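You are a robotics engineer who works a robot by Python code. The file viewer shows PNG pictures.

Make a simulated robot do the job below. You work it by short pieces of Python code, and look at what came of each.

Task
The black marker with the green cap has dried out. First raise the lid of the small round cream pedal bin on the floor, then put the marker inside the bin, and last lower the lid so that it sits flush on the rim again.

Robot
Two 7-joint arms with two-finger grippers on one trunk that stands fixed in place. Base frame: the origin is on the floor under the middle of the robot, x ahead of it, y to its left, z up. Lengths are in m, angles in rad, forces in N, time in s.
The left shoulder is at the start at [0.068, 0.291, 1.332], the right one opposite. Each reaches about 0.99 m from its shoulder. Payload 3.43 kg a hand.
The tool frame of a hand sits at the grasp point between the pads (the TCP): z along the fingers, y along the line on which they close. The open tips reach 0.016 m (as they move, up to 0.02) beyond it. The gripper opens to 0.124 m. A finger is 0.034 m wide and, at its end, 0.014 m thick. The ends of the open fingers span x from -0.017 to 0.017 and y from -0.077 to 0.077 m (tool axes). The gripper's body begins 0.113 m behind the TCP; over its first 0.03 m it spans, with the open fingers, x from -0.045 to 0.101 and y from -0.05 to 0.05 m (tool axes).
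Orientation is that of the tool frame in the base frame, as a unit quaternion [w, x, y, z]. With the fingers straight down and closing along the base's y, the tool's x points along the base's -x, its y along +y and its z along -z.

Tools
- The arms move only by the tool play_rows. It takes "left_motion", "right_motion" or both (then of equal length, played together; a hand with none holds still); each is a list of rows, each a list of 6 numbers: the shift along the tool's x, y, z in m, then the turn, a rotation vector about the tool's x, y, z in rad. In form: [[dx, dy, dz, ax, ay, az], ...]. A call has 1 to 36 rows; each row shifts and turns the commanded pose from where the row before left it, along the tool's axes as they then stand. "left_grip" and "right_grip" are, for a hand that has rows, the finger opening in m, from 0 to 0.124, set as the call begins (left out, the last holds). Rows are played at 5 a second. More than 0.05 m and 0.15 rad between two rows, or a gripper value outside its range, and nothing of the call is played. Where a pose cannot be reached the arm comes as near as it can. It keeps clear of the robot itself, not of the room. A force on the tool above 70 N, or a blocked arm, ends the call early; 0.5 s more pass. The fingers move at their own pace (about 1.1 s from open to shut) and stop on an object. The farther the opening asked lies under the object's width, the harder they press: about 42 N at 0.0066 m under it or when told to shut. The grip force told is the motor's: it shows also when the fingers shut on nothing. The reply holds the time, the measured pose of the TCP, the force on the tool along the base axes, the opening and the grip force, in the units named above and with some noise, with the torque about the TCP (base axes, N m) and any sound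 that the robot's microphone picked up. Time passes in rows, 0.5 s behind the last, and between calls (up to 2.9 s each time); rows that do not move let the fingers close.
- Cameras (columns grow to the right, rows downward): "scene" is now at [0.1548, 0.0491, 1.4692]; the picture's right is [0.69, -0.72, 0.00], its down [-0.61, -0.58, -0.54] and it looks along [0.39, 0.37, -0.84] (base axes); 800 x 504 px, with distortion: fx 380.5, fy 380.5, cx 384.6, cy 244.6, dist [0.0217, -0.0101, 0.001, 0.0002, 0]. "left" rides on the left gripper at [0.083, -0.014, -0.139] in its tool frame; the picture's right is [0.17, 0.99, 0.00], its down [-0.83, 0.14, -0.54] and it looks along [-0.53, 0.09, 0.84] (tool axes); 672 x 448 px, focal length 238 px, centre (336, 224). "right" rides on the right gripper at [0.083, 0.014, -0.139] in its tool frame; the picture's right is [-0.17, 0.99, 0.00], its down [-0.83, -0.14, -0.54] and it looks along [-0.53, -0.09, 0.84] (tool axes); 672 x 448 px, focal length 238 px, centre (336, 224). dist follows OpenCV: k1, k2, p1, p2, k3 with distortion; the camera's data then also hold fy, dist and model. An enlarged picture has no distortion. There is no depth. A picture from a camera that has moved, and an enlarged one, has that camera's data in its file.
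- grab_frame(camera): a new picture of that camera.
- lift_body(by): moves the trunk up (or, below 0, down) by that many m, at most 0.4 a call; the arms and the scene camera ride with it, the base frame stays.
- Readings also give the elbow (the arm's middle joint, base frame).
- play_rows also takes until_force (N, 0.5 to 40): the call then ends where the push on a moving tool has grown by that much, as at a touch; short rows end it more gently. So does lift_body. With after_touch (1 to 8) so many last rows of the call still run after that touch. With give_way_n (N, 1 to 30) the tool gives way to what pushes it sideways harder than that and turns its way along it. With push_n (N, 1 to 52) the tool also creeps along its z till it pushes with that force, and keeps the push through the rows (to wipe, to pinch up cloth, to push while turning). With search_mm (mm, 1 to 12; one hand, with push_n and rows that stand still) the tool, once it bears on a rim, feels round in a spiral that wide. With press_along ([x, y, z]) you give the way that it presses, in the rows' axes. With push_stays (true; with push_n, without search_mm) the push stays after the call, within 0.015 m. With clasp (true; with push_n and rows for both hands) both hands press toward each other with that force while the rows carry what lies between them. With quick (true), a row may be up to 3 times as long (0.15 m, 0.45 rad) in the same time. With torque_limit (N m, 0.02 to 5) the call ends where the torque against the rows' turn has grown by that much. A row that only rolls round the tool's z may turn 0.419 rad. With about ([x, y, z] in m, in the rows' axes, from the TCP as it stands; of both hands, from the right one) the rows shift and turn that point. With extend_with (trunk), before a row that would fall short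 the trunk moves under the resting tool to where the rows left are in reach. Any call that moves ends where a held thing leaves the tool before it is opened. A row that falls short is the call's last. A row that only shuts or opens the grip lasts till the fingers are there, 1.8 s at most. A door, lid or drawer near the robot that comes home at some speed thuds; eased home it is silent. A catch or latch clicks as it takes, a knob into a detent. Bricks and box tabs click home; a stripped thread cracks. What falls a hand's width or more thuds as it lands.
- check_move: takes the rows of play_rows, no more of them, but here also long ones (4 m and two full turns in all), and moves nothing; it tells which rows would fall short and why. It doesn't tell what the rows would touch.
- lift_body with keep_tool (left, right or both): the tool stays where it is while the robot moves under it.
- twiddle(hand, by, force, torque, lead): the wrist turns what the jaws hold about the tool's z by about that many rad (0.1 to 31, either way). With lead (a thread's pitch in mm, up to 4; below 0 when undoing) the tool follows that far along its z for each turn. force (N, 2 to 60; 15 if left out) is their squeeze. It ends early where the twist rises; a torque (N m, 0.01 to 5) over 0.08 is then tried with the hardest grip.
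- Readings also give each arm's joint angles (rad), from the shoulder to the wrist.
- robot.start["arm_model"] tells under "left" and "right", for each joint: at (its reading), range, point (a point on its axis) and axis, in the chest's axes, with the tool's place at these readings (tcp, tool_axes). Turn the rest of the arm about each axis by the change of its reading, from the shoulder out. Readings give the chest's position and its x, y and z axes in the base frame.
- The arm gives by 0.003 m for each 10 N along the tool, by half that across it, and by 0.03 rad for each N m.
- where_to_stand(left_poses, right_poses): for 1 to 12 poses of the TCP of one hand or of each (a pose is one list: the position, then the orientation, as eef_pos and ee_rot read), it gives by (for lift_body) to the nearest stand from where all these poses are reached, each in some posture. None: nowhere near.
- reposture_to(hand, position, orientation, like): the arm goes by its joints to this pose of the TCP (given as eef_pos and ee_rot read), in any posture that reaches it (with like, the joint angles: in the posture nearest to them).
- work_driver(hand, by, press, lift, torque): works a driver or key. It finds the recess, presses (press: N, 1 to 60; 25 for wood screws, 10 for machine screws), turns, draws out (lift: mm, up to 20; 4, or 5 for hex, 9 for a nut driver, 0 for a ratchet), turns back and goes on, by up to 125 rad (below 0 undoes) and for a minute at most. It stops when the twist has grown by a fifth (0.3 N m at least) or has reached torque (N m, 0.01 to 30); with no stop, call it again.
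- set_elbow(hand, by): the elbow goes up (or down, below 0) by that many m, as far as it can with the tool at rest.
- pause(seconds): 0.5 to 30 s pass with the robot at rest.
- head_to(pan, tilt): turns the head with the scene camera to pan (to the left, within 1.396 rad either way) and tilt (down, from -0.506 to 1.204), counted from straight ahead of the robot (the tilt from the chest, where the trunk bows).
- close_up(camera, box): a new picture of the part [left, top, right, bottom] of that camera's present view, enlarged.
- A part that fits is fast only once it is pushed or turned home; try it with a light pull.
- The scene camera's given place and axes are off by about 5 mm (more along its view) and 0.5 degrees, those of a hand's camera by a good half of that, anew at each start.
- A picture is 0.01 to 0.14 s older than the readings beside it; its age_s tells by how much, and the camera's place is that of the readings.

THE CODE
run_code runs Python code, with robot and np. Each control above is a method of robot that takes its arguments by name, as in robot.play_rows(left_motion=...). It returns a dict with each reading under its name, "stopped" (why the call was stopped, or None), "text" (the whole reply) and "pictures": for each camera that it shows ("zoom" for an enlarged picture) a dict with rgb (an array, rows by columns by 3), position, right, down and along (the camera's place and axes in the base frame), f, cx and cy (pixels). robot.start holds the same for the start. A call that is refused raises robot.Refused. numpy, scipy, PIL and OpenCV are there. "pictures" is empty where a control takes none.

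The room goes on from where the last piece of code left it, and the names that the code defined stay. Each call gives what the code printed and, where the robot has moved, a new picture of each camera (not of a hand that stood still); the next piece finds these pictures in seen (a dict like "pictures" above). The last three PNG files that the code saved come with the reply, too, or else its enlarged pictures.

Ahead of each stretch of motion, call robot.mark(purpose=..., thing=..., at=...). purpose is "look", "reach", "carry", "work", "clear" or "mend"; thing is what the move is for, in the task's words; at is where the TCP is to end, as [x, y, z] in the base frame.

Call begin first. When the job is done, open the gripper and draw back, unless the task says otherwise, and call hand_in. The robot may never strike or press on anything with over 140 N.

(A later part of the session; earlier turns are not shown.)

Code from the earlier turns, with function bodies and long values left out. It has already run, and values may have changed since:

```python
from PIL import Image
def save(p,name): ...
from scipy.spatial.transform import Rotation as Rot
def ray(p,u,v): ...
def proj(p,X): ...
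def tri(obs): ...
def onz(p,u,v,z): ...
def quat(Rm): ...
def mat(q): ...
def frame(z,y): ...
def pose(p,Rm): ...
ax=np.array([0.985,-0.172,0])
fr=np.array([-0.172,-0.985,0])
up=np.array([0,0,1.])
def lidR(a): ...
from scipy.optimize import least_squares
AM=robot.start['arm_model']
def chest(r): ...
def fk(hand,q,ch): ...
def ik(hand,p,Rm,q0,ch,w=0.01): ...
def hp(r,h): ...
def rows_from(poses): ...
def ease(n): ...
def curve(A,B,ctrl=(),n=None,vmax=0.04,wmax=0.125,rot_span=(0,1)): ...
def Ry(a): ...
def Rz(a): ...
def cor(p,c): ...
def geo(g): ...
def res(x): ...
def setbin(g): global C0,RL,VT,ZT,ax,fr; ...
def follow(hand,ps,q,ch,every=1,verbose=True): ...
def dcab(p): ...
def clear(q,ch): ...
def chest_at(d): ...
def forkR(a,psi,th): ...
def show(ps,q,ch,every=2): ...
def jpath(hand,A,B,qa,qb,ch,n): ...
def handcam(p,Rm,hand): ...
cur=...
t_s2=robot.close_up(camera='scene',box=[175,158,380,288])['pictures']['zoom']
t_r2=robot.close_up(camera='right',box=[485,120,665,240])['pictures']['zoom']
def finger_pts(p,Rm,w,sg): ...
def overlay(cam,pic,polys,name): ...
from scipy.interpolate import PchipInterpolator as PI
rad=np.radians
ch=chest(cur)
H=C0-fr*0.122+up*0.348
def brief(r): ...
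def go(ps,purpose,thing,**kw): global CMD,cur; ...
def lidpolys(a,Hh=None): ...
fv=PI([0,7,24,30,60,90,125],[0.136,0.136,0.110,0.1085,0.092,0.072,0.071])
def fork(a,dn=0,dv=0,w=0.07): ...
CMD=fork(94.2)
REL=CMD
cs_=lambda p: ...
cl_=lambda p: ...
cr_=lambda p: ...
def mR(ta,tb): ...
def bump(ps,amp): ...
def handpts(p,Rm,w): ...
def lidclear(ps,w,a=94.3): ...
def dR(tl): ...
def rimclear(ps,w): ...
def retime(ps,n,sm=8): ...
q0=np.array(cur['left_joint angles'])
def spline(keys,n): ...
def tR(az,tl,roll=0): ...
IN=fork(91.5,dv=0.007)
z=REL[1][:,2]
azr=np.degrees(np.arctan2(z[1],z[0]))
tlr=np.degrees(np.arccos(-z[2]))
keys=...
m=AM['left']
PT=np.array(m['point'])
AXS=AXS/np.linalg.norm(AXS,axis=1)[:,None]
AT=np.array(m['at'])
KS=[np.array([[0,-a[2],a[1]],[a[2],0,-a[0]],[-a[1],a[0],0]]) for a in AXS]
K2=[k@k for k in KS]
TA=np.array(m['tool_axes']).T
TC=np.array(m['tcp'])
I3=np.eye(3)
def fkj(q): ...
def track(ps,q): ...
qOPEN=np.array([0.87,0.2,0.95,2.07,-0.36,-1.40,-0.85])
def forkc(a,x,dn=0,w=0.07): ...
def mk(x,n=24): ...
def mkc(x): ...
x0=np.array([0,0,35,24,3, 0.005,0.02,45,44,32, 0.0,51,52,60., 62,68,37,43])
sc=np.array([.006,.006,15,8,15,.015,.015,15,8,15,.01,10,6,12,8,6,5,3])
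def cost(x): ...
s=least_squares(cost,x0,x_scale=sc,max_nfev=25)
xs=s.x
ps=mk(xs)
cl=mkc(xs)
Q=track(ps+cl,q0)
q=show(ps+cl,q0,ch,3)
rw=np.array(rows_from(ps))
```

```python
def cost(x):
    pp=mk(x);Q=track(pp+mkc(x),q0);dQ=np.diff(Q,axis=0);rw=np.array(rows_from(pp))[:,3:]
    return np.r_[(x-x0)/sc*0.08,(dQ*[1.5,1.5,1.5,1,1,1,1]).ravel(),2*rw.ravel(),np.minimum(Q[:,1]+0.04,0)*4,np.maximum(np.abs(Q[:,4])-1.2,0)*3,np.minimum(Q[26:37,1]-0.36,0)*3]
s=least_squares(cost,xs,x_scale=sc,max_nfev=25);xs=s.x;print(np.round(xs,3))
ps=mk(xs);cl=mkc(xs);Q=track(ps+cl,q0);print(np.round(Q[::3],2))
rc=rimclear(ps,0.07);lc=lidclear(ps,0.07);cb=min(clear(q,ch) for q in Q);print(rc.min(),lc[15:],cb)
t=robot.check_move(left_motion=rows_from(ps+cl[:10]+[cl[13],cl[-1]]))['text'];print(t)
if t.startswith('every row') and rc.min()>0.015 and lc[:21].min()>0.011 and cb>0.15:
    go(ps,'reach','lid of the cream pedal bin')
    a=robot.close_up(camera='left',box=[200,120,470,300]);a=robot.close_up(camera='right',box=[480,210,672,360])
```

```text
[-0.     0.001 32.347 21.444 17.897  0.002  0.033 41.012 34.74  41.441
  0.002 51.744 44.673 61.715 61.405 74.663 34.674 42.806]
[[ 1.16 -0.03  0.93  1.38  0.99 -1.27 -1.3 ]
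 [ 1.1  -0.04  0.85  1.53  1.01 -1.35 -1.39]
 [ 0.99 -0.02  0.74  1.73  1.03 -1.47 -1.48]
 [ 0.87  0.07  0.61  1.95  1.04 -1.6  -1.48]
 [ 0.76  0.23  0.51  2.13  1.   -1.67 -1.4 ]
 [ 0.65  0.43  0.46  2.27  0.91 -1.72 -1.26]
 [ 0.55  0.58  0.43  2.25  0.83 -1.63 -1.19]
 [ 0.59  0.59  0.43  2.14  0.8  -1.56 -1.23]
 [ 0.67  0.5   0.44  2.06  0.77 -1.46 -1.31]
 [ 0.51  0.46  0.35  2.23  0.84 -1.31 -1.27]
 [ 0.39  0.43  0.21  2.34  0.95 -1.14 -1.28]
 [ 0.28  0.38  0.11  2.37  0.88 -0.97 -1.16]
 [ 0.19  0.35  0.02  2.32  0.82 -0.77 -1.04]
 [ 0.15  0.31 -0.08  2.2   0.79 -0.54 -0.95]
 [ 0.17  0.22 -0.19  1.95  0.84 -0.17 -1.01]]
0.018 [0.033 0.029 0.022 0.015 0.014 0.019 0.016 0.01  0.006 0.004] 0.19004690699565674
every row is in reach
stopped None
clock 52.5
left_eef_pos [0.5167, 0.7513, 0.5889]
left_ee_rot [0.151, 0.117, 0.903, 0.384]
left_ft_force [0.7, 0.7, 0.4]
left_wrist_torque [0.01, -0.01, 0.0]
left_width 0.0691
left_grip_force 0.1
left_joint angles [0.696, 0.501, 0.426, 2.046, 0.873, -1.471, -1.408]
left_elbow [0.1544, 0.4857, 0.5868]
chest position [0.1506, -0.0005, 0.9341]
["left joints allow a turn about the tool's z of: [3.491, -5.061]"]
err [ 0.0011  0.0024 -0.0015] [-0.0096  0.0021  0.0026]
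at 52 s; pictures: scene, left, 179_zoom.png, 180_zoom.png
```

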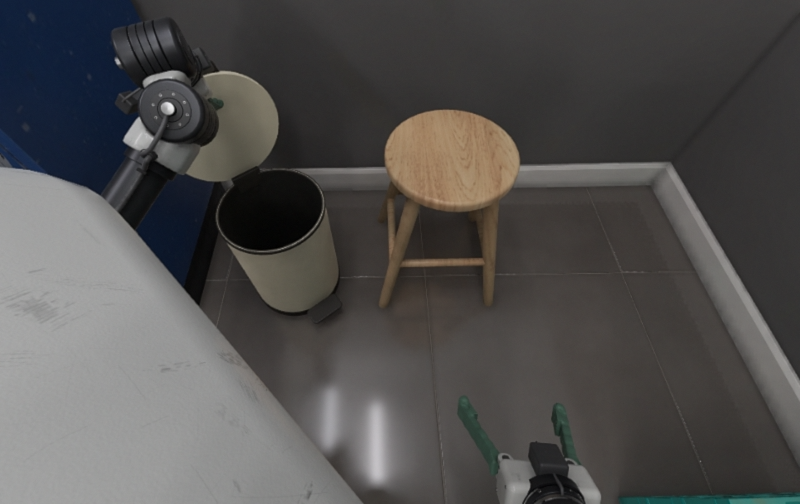

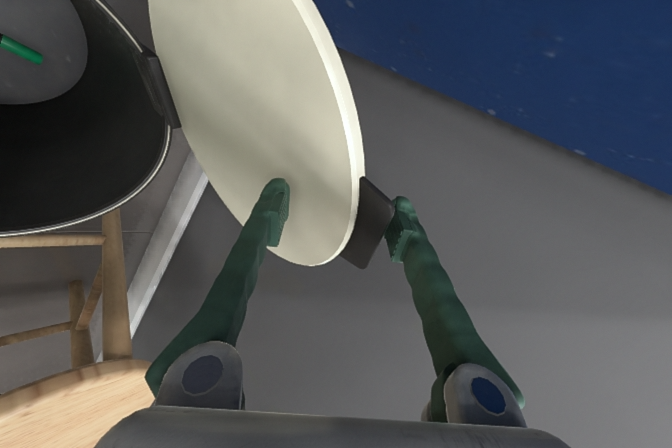

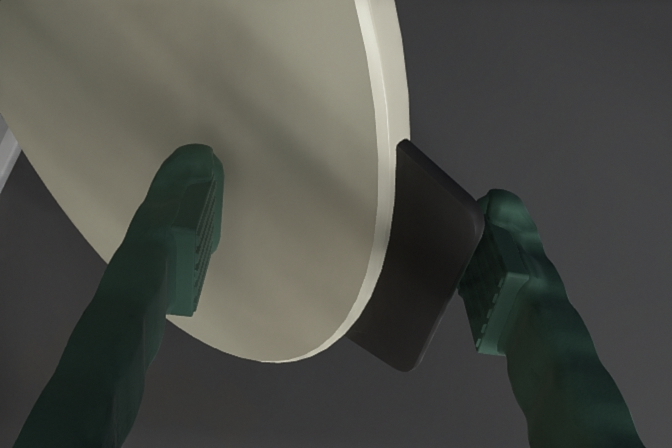

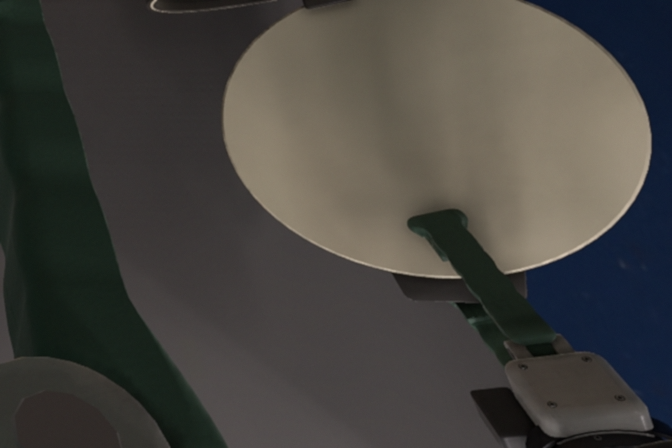

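```python
s_=np.linspace(0,1,23);s_=0.2*s_+0.8*(3*(s_**1.25)**2-2*(s_**1.25)**3)
ps=[CMD]+[forkc(a,xs) for a in (91.5-61.5*s_)[1:]]
t=robot.check_move(left_motion=rows_from(ps+[forkc(a,xs) for a in (24,18,12,6,0)]))['text'];print(t)
if t.startswith('every row'):
    go(ps,'work','lid of the cream pedal bin')
    a=robot.close_up(camera='right',box=[470,160,672,295]);a=robot.close_up(camera='left',box=[200,100,470,280])
```

```text
every row is in reach
stopped None
clock 57.3
left_eef_pos [0.4816, 0.5451, 0.4978]
left_ee_rot [0.312, 0.208, 0.829, 0.415]
left_ft_force [-1.0, 0.0, -0.3]
left_wrist_torque [0.01, 0.01, 0.01]
left_width 0.0695
left_grip_force 0.7
left_joint angles [0.213, 0.065, 0.229, 2.3, 0.483, -0.702, -1.073]
left_elbow [-0.0282, 0.3261, 0.584]
chest position [0.1504, -0.0005, 0.9343]
["left joints allow a turn about the tool's z of: [1.92, -1.396]"]
err [ 0.001   0.0005 -0.002 ] [-0.0015  0.0061  0.0002]
at 57 s; pictures: scene, left, 184_zoom.png, 185_zoom.png
```

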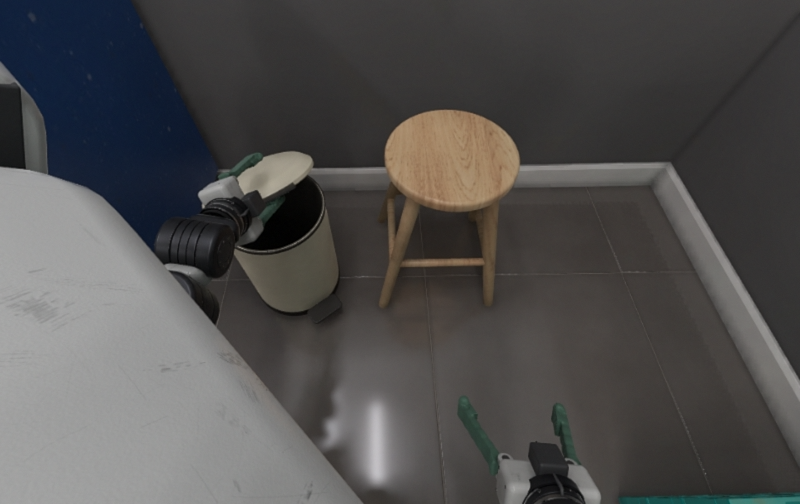

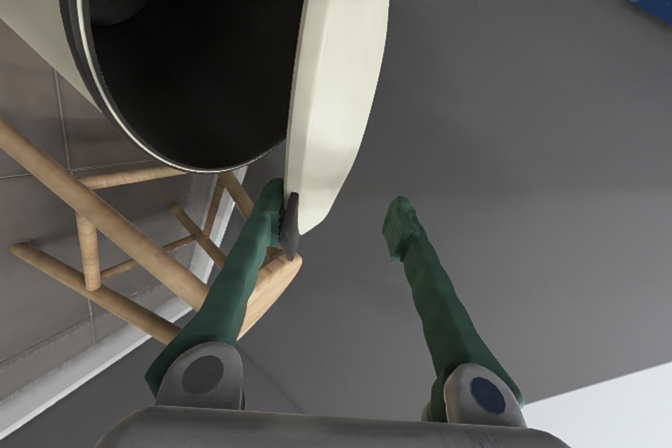

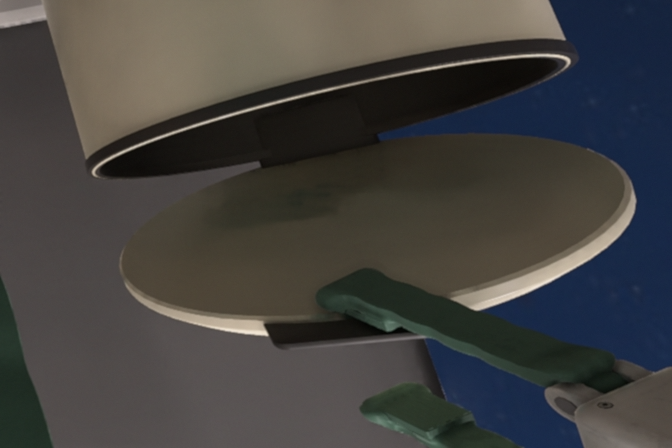

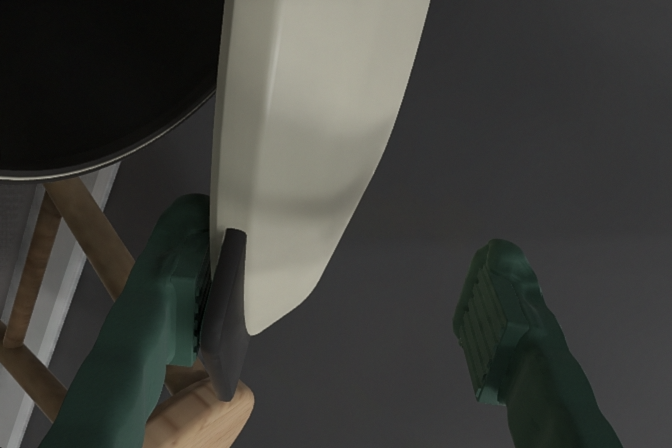

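```python
ps=[CMD]+[forkc(a,xs) for a in list(np.arange(28,1,-2))+[1,0]]+[forkc(0,xs,dn=-0.004),forkc(0,xs,dn=-0.008)]
ps=[(p+0.001*fr*min(i/8,1),Rm) for i,(p,Rm) in enumerate(ps)]
t=robot.check_move(left_motion=rows_from(ps))['text'];print(t)
if t.startswith('every row'):
    go(ps,'work','lid of the cream pedal bin',until_force=9)
    a=robot.close_up(camera='scene',box=[235,205,368,289]);b_=robot.close_up(camera='right',box=[485,130,650,240]);c_=robot.close_up(camera='left',box=[240,140,450,280])
```

```text
every row is in reach
stopped None
clock 63.6
left_eef_pos [0.4689, 0.4772, 0.3766]
left_ee_rot [0.348, 0.279, 0.73, 0.517]
left_ft_force [0.1, 0.3, 0.0]
left_wrist_torque [0.01, 0.02, -0.01]
left_width 0.0692
left_grip_force 0.0
left_joint angles [0.192, -0.033, 0.056, 1.815, 0.532, 0.093, -1.148]
left_elbow [-0.0301, 0.2781, 0.5871]
chest position [0.1505, -0.0005, 0.9343]
["left joints allow a turn about the tool's z of: [2.094, -0.524]"]
err [ 0.      0.     -0.0003] [-0.0036  0.0025 -0.0049]
at 64 s; pictures: scene, left, 189_zoom.png, 190_zoom.png, 191_zoom.png
```

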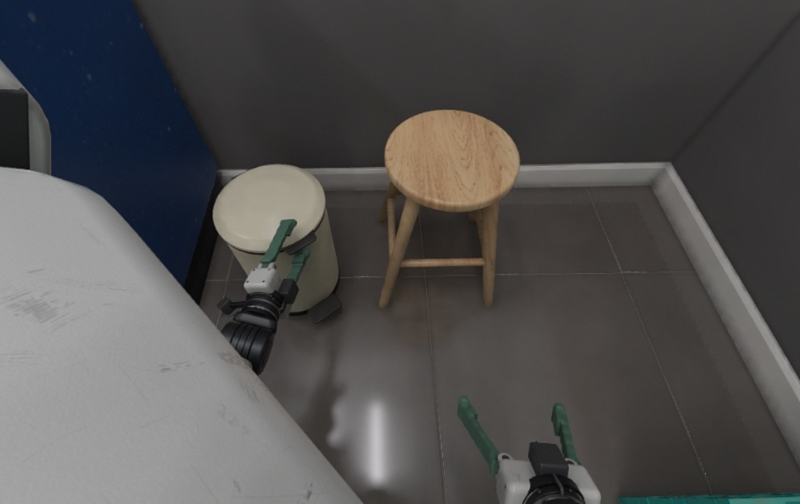

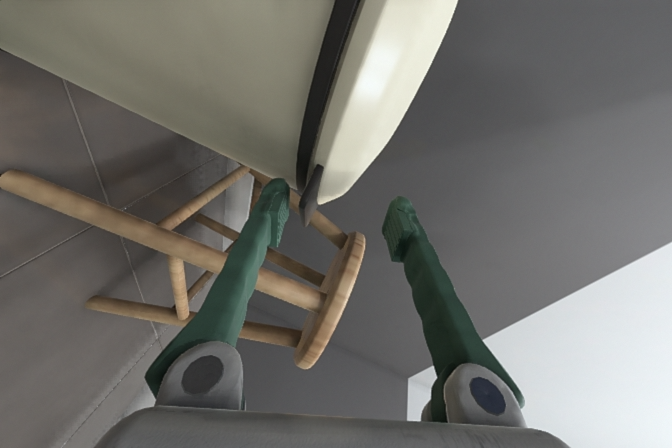

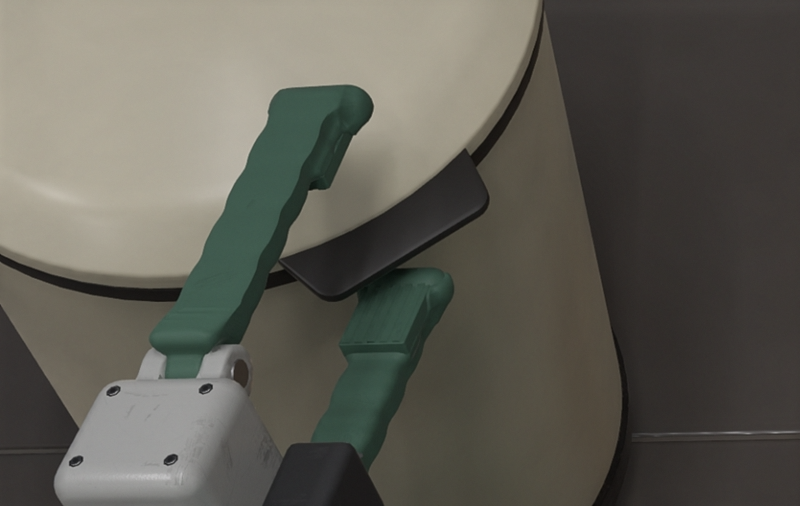

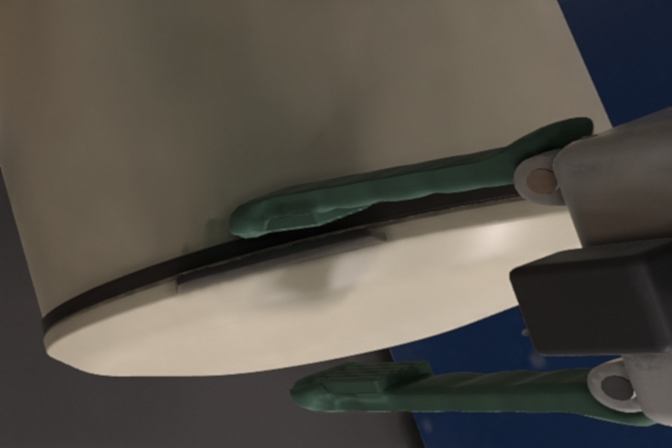

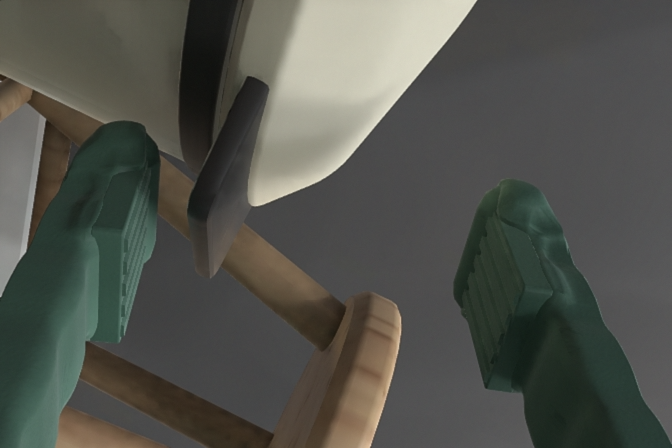

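```python
zt_=CMD[1][:,2]
for end,yaw in (([0.385,0.395,0.42],-18),([0.39,0.41,0.40],-25),([0.40,0.42,0.39],-15)):
    B=(np.array(end),Rz(rad(yaw))@CMD[1])
    ps=curve(CMD,B,ctrl=[CMD[0]-0.06*zt_-0.005*up],n=9)
    t=robot.check_move(left_motion=rows_from(ps))['text'];print(t)
    if t.startswith('every row'):
        go(ps,'clear','lid of the cream pedal bin',left_grip=0.124)
        e_s=robot.close_up(camera='scene',box=[175,158,380,288])['pictures']['zoom']
        e_r=robot.close_up(camera='right',box=[485,120,665,240])['pictures']['zoom']
        Image.fromarray(np.vstack([t_s2['rgb'],e_s['rgb']]).astype(np.uint8)).save('o1.png')
        Image.fromarray(np.vstack([t_r2['rgb'],e_r['rgb']]).astype(np.uint8)).save('o2.png')
        break
```

```text
every row is in reach
stopped None
clock 65.9
left_eef_pos [0.3845, 0.3966, 0.4213]
left_ee_rot [0.423, 0.39, 0.679, 0.455]
left_ft_force [-0.1, 0.0, -0.9]
left_wrist_torque [-0.03, -0.04, -0.02]
left_width 0.124
left_grip_force 0.1
left_joint angles [-0.159, 0.086, -0.052, 2.028, 0.401, 0.244, -1.141]
left_elbow [-0.135, 0.3207, 0.6766]
chest position [0.1504, -0.0005, 0.9343]
["left joints allow a turn about the tool's z of: [1.92, -2.443]"]
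err [-0.0005  0.0016  0.0013] [-0.0044  0.0082 -0.0036]
at 66 s; pictures: scene, left, o1.png, o2.png
```

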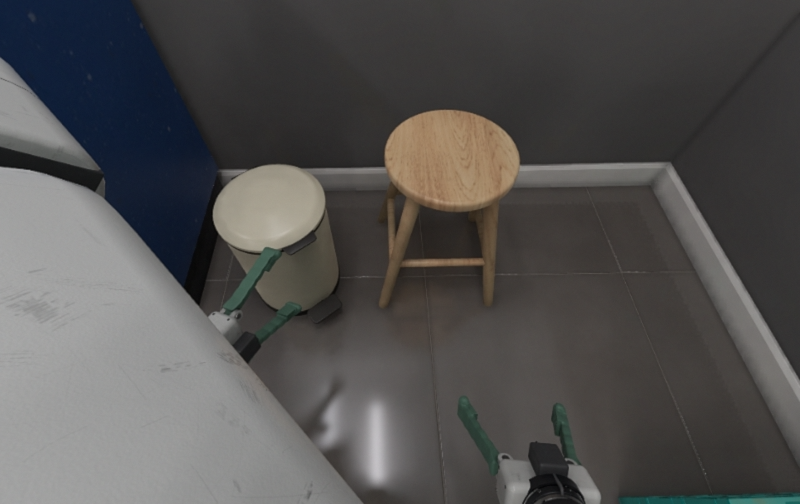

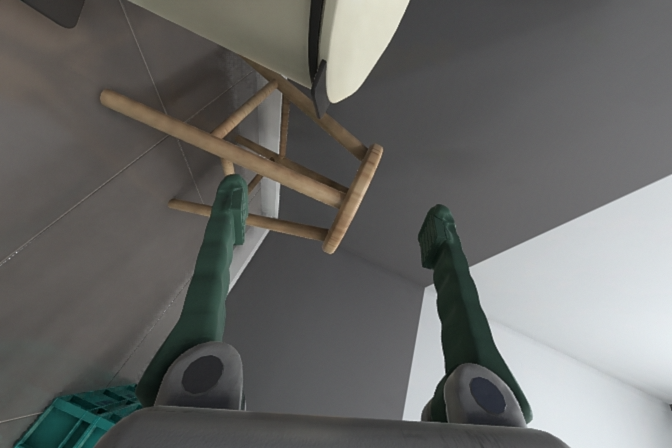

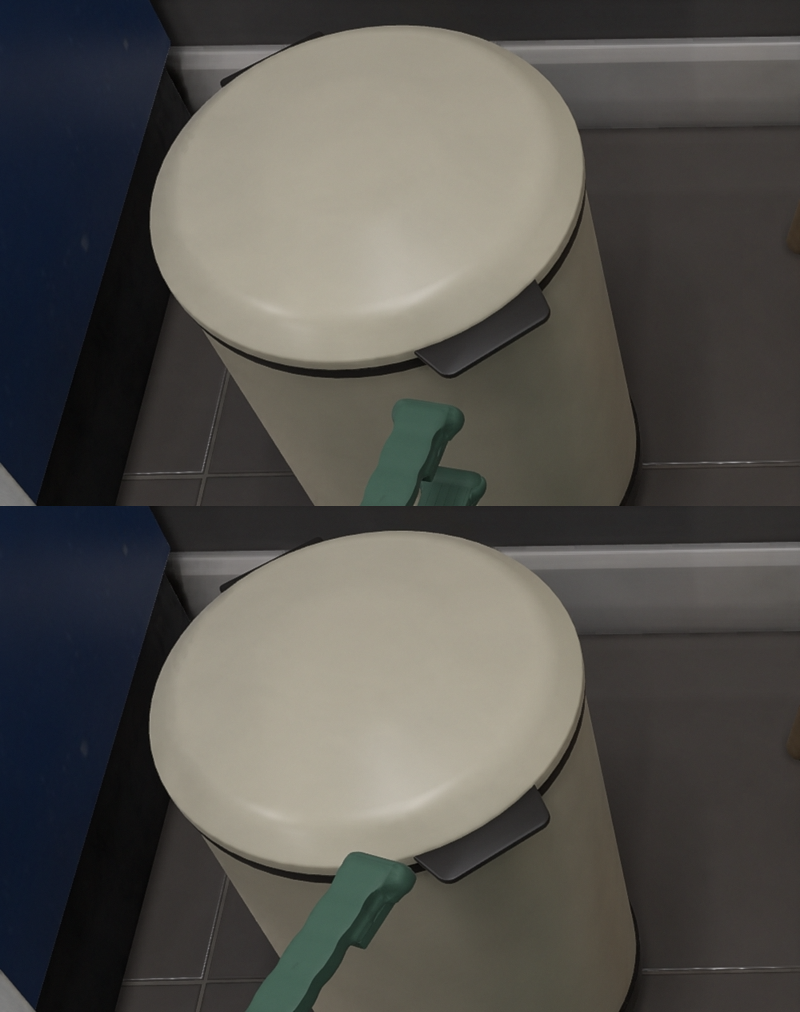

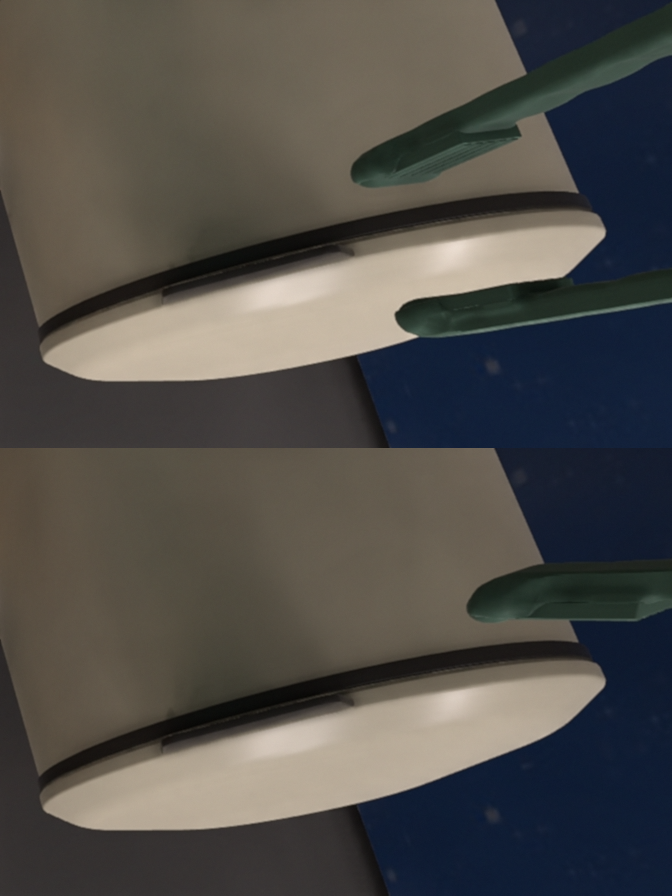

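Request:
hand_in()

```text
Handed in.
```

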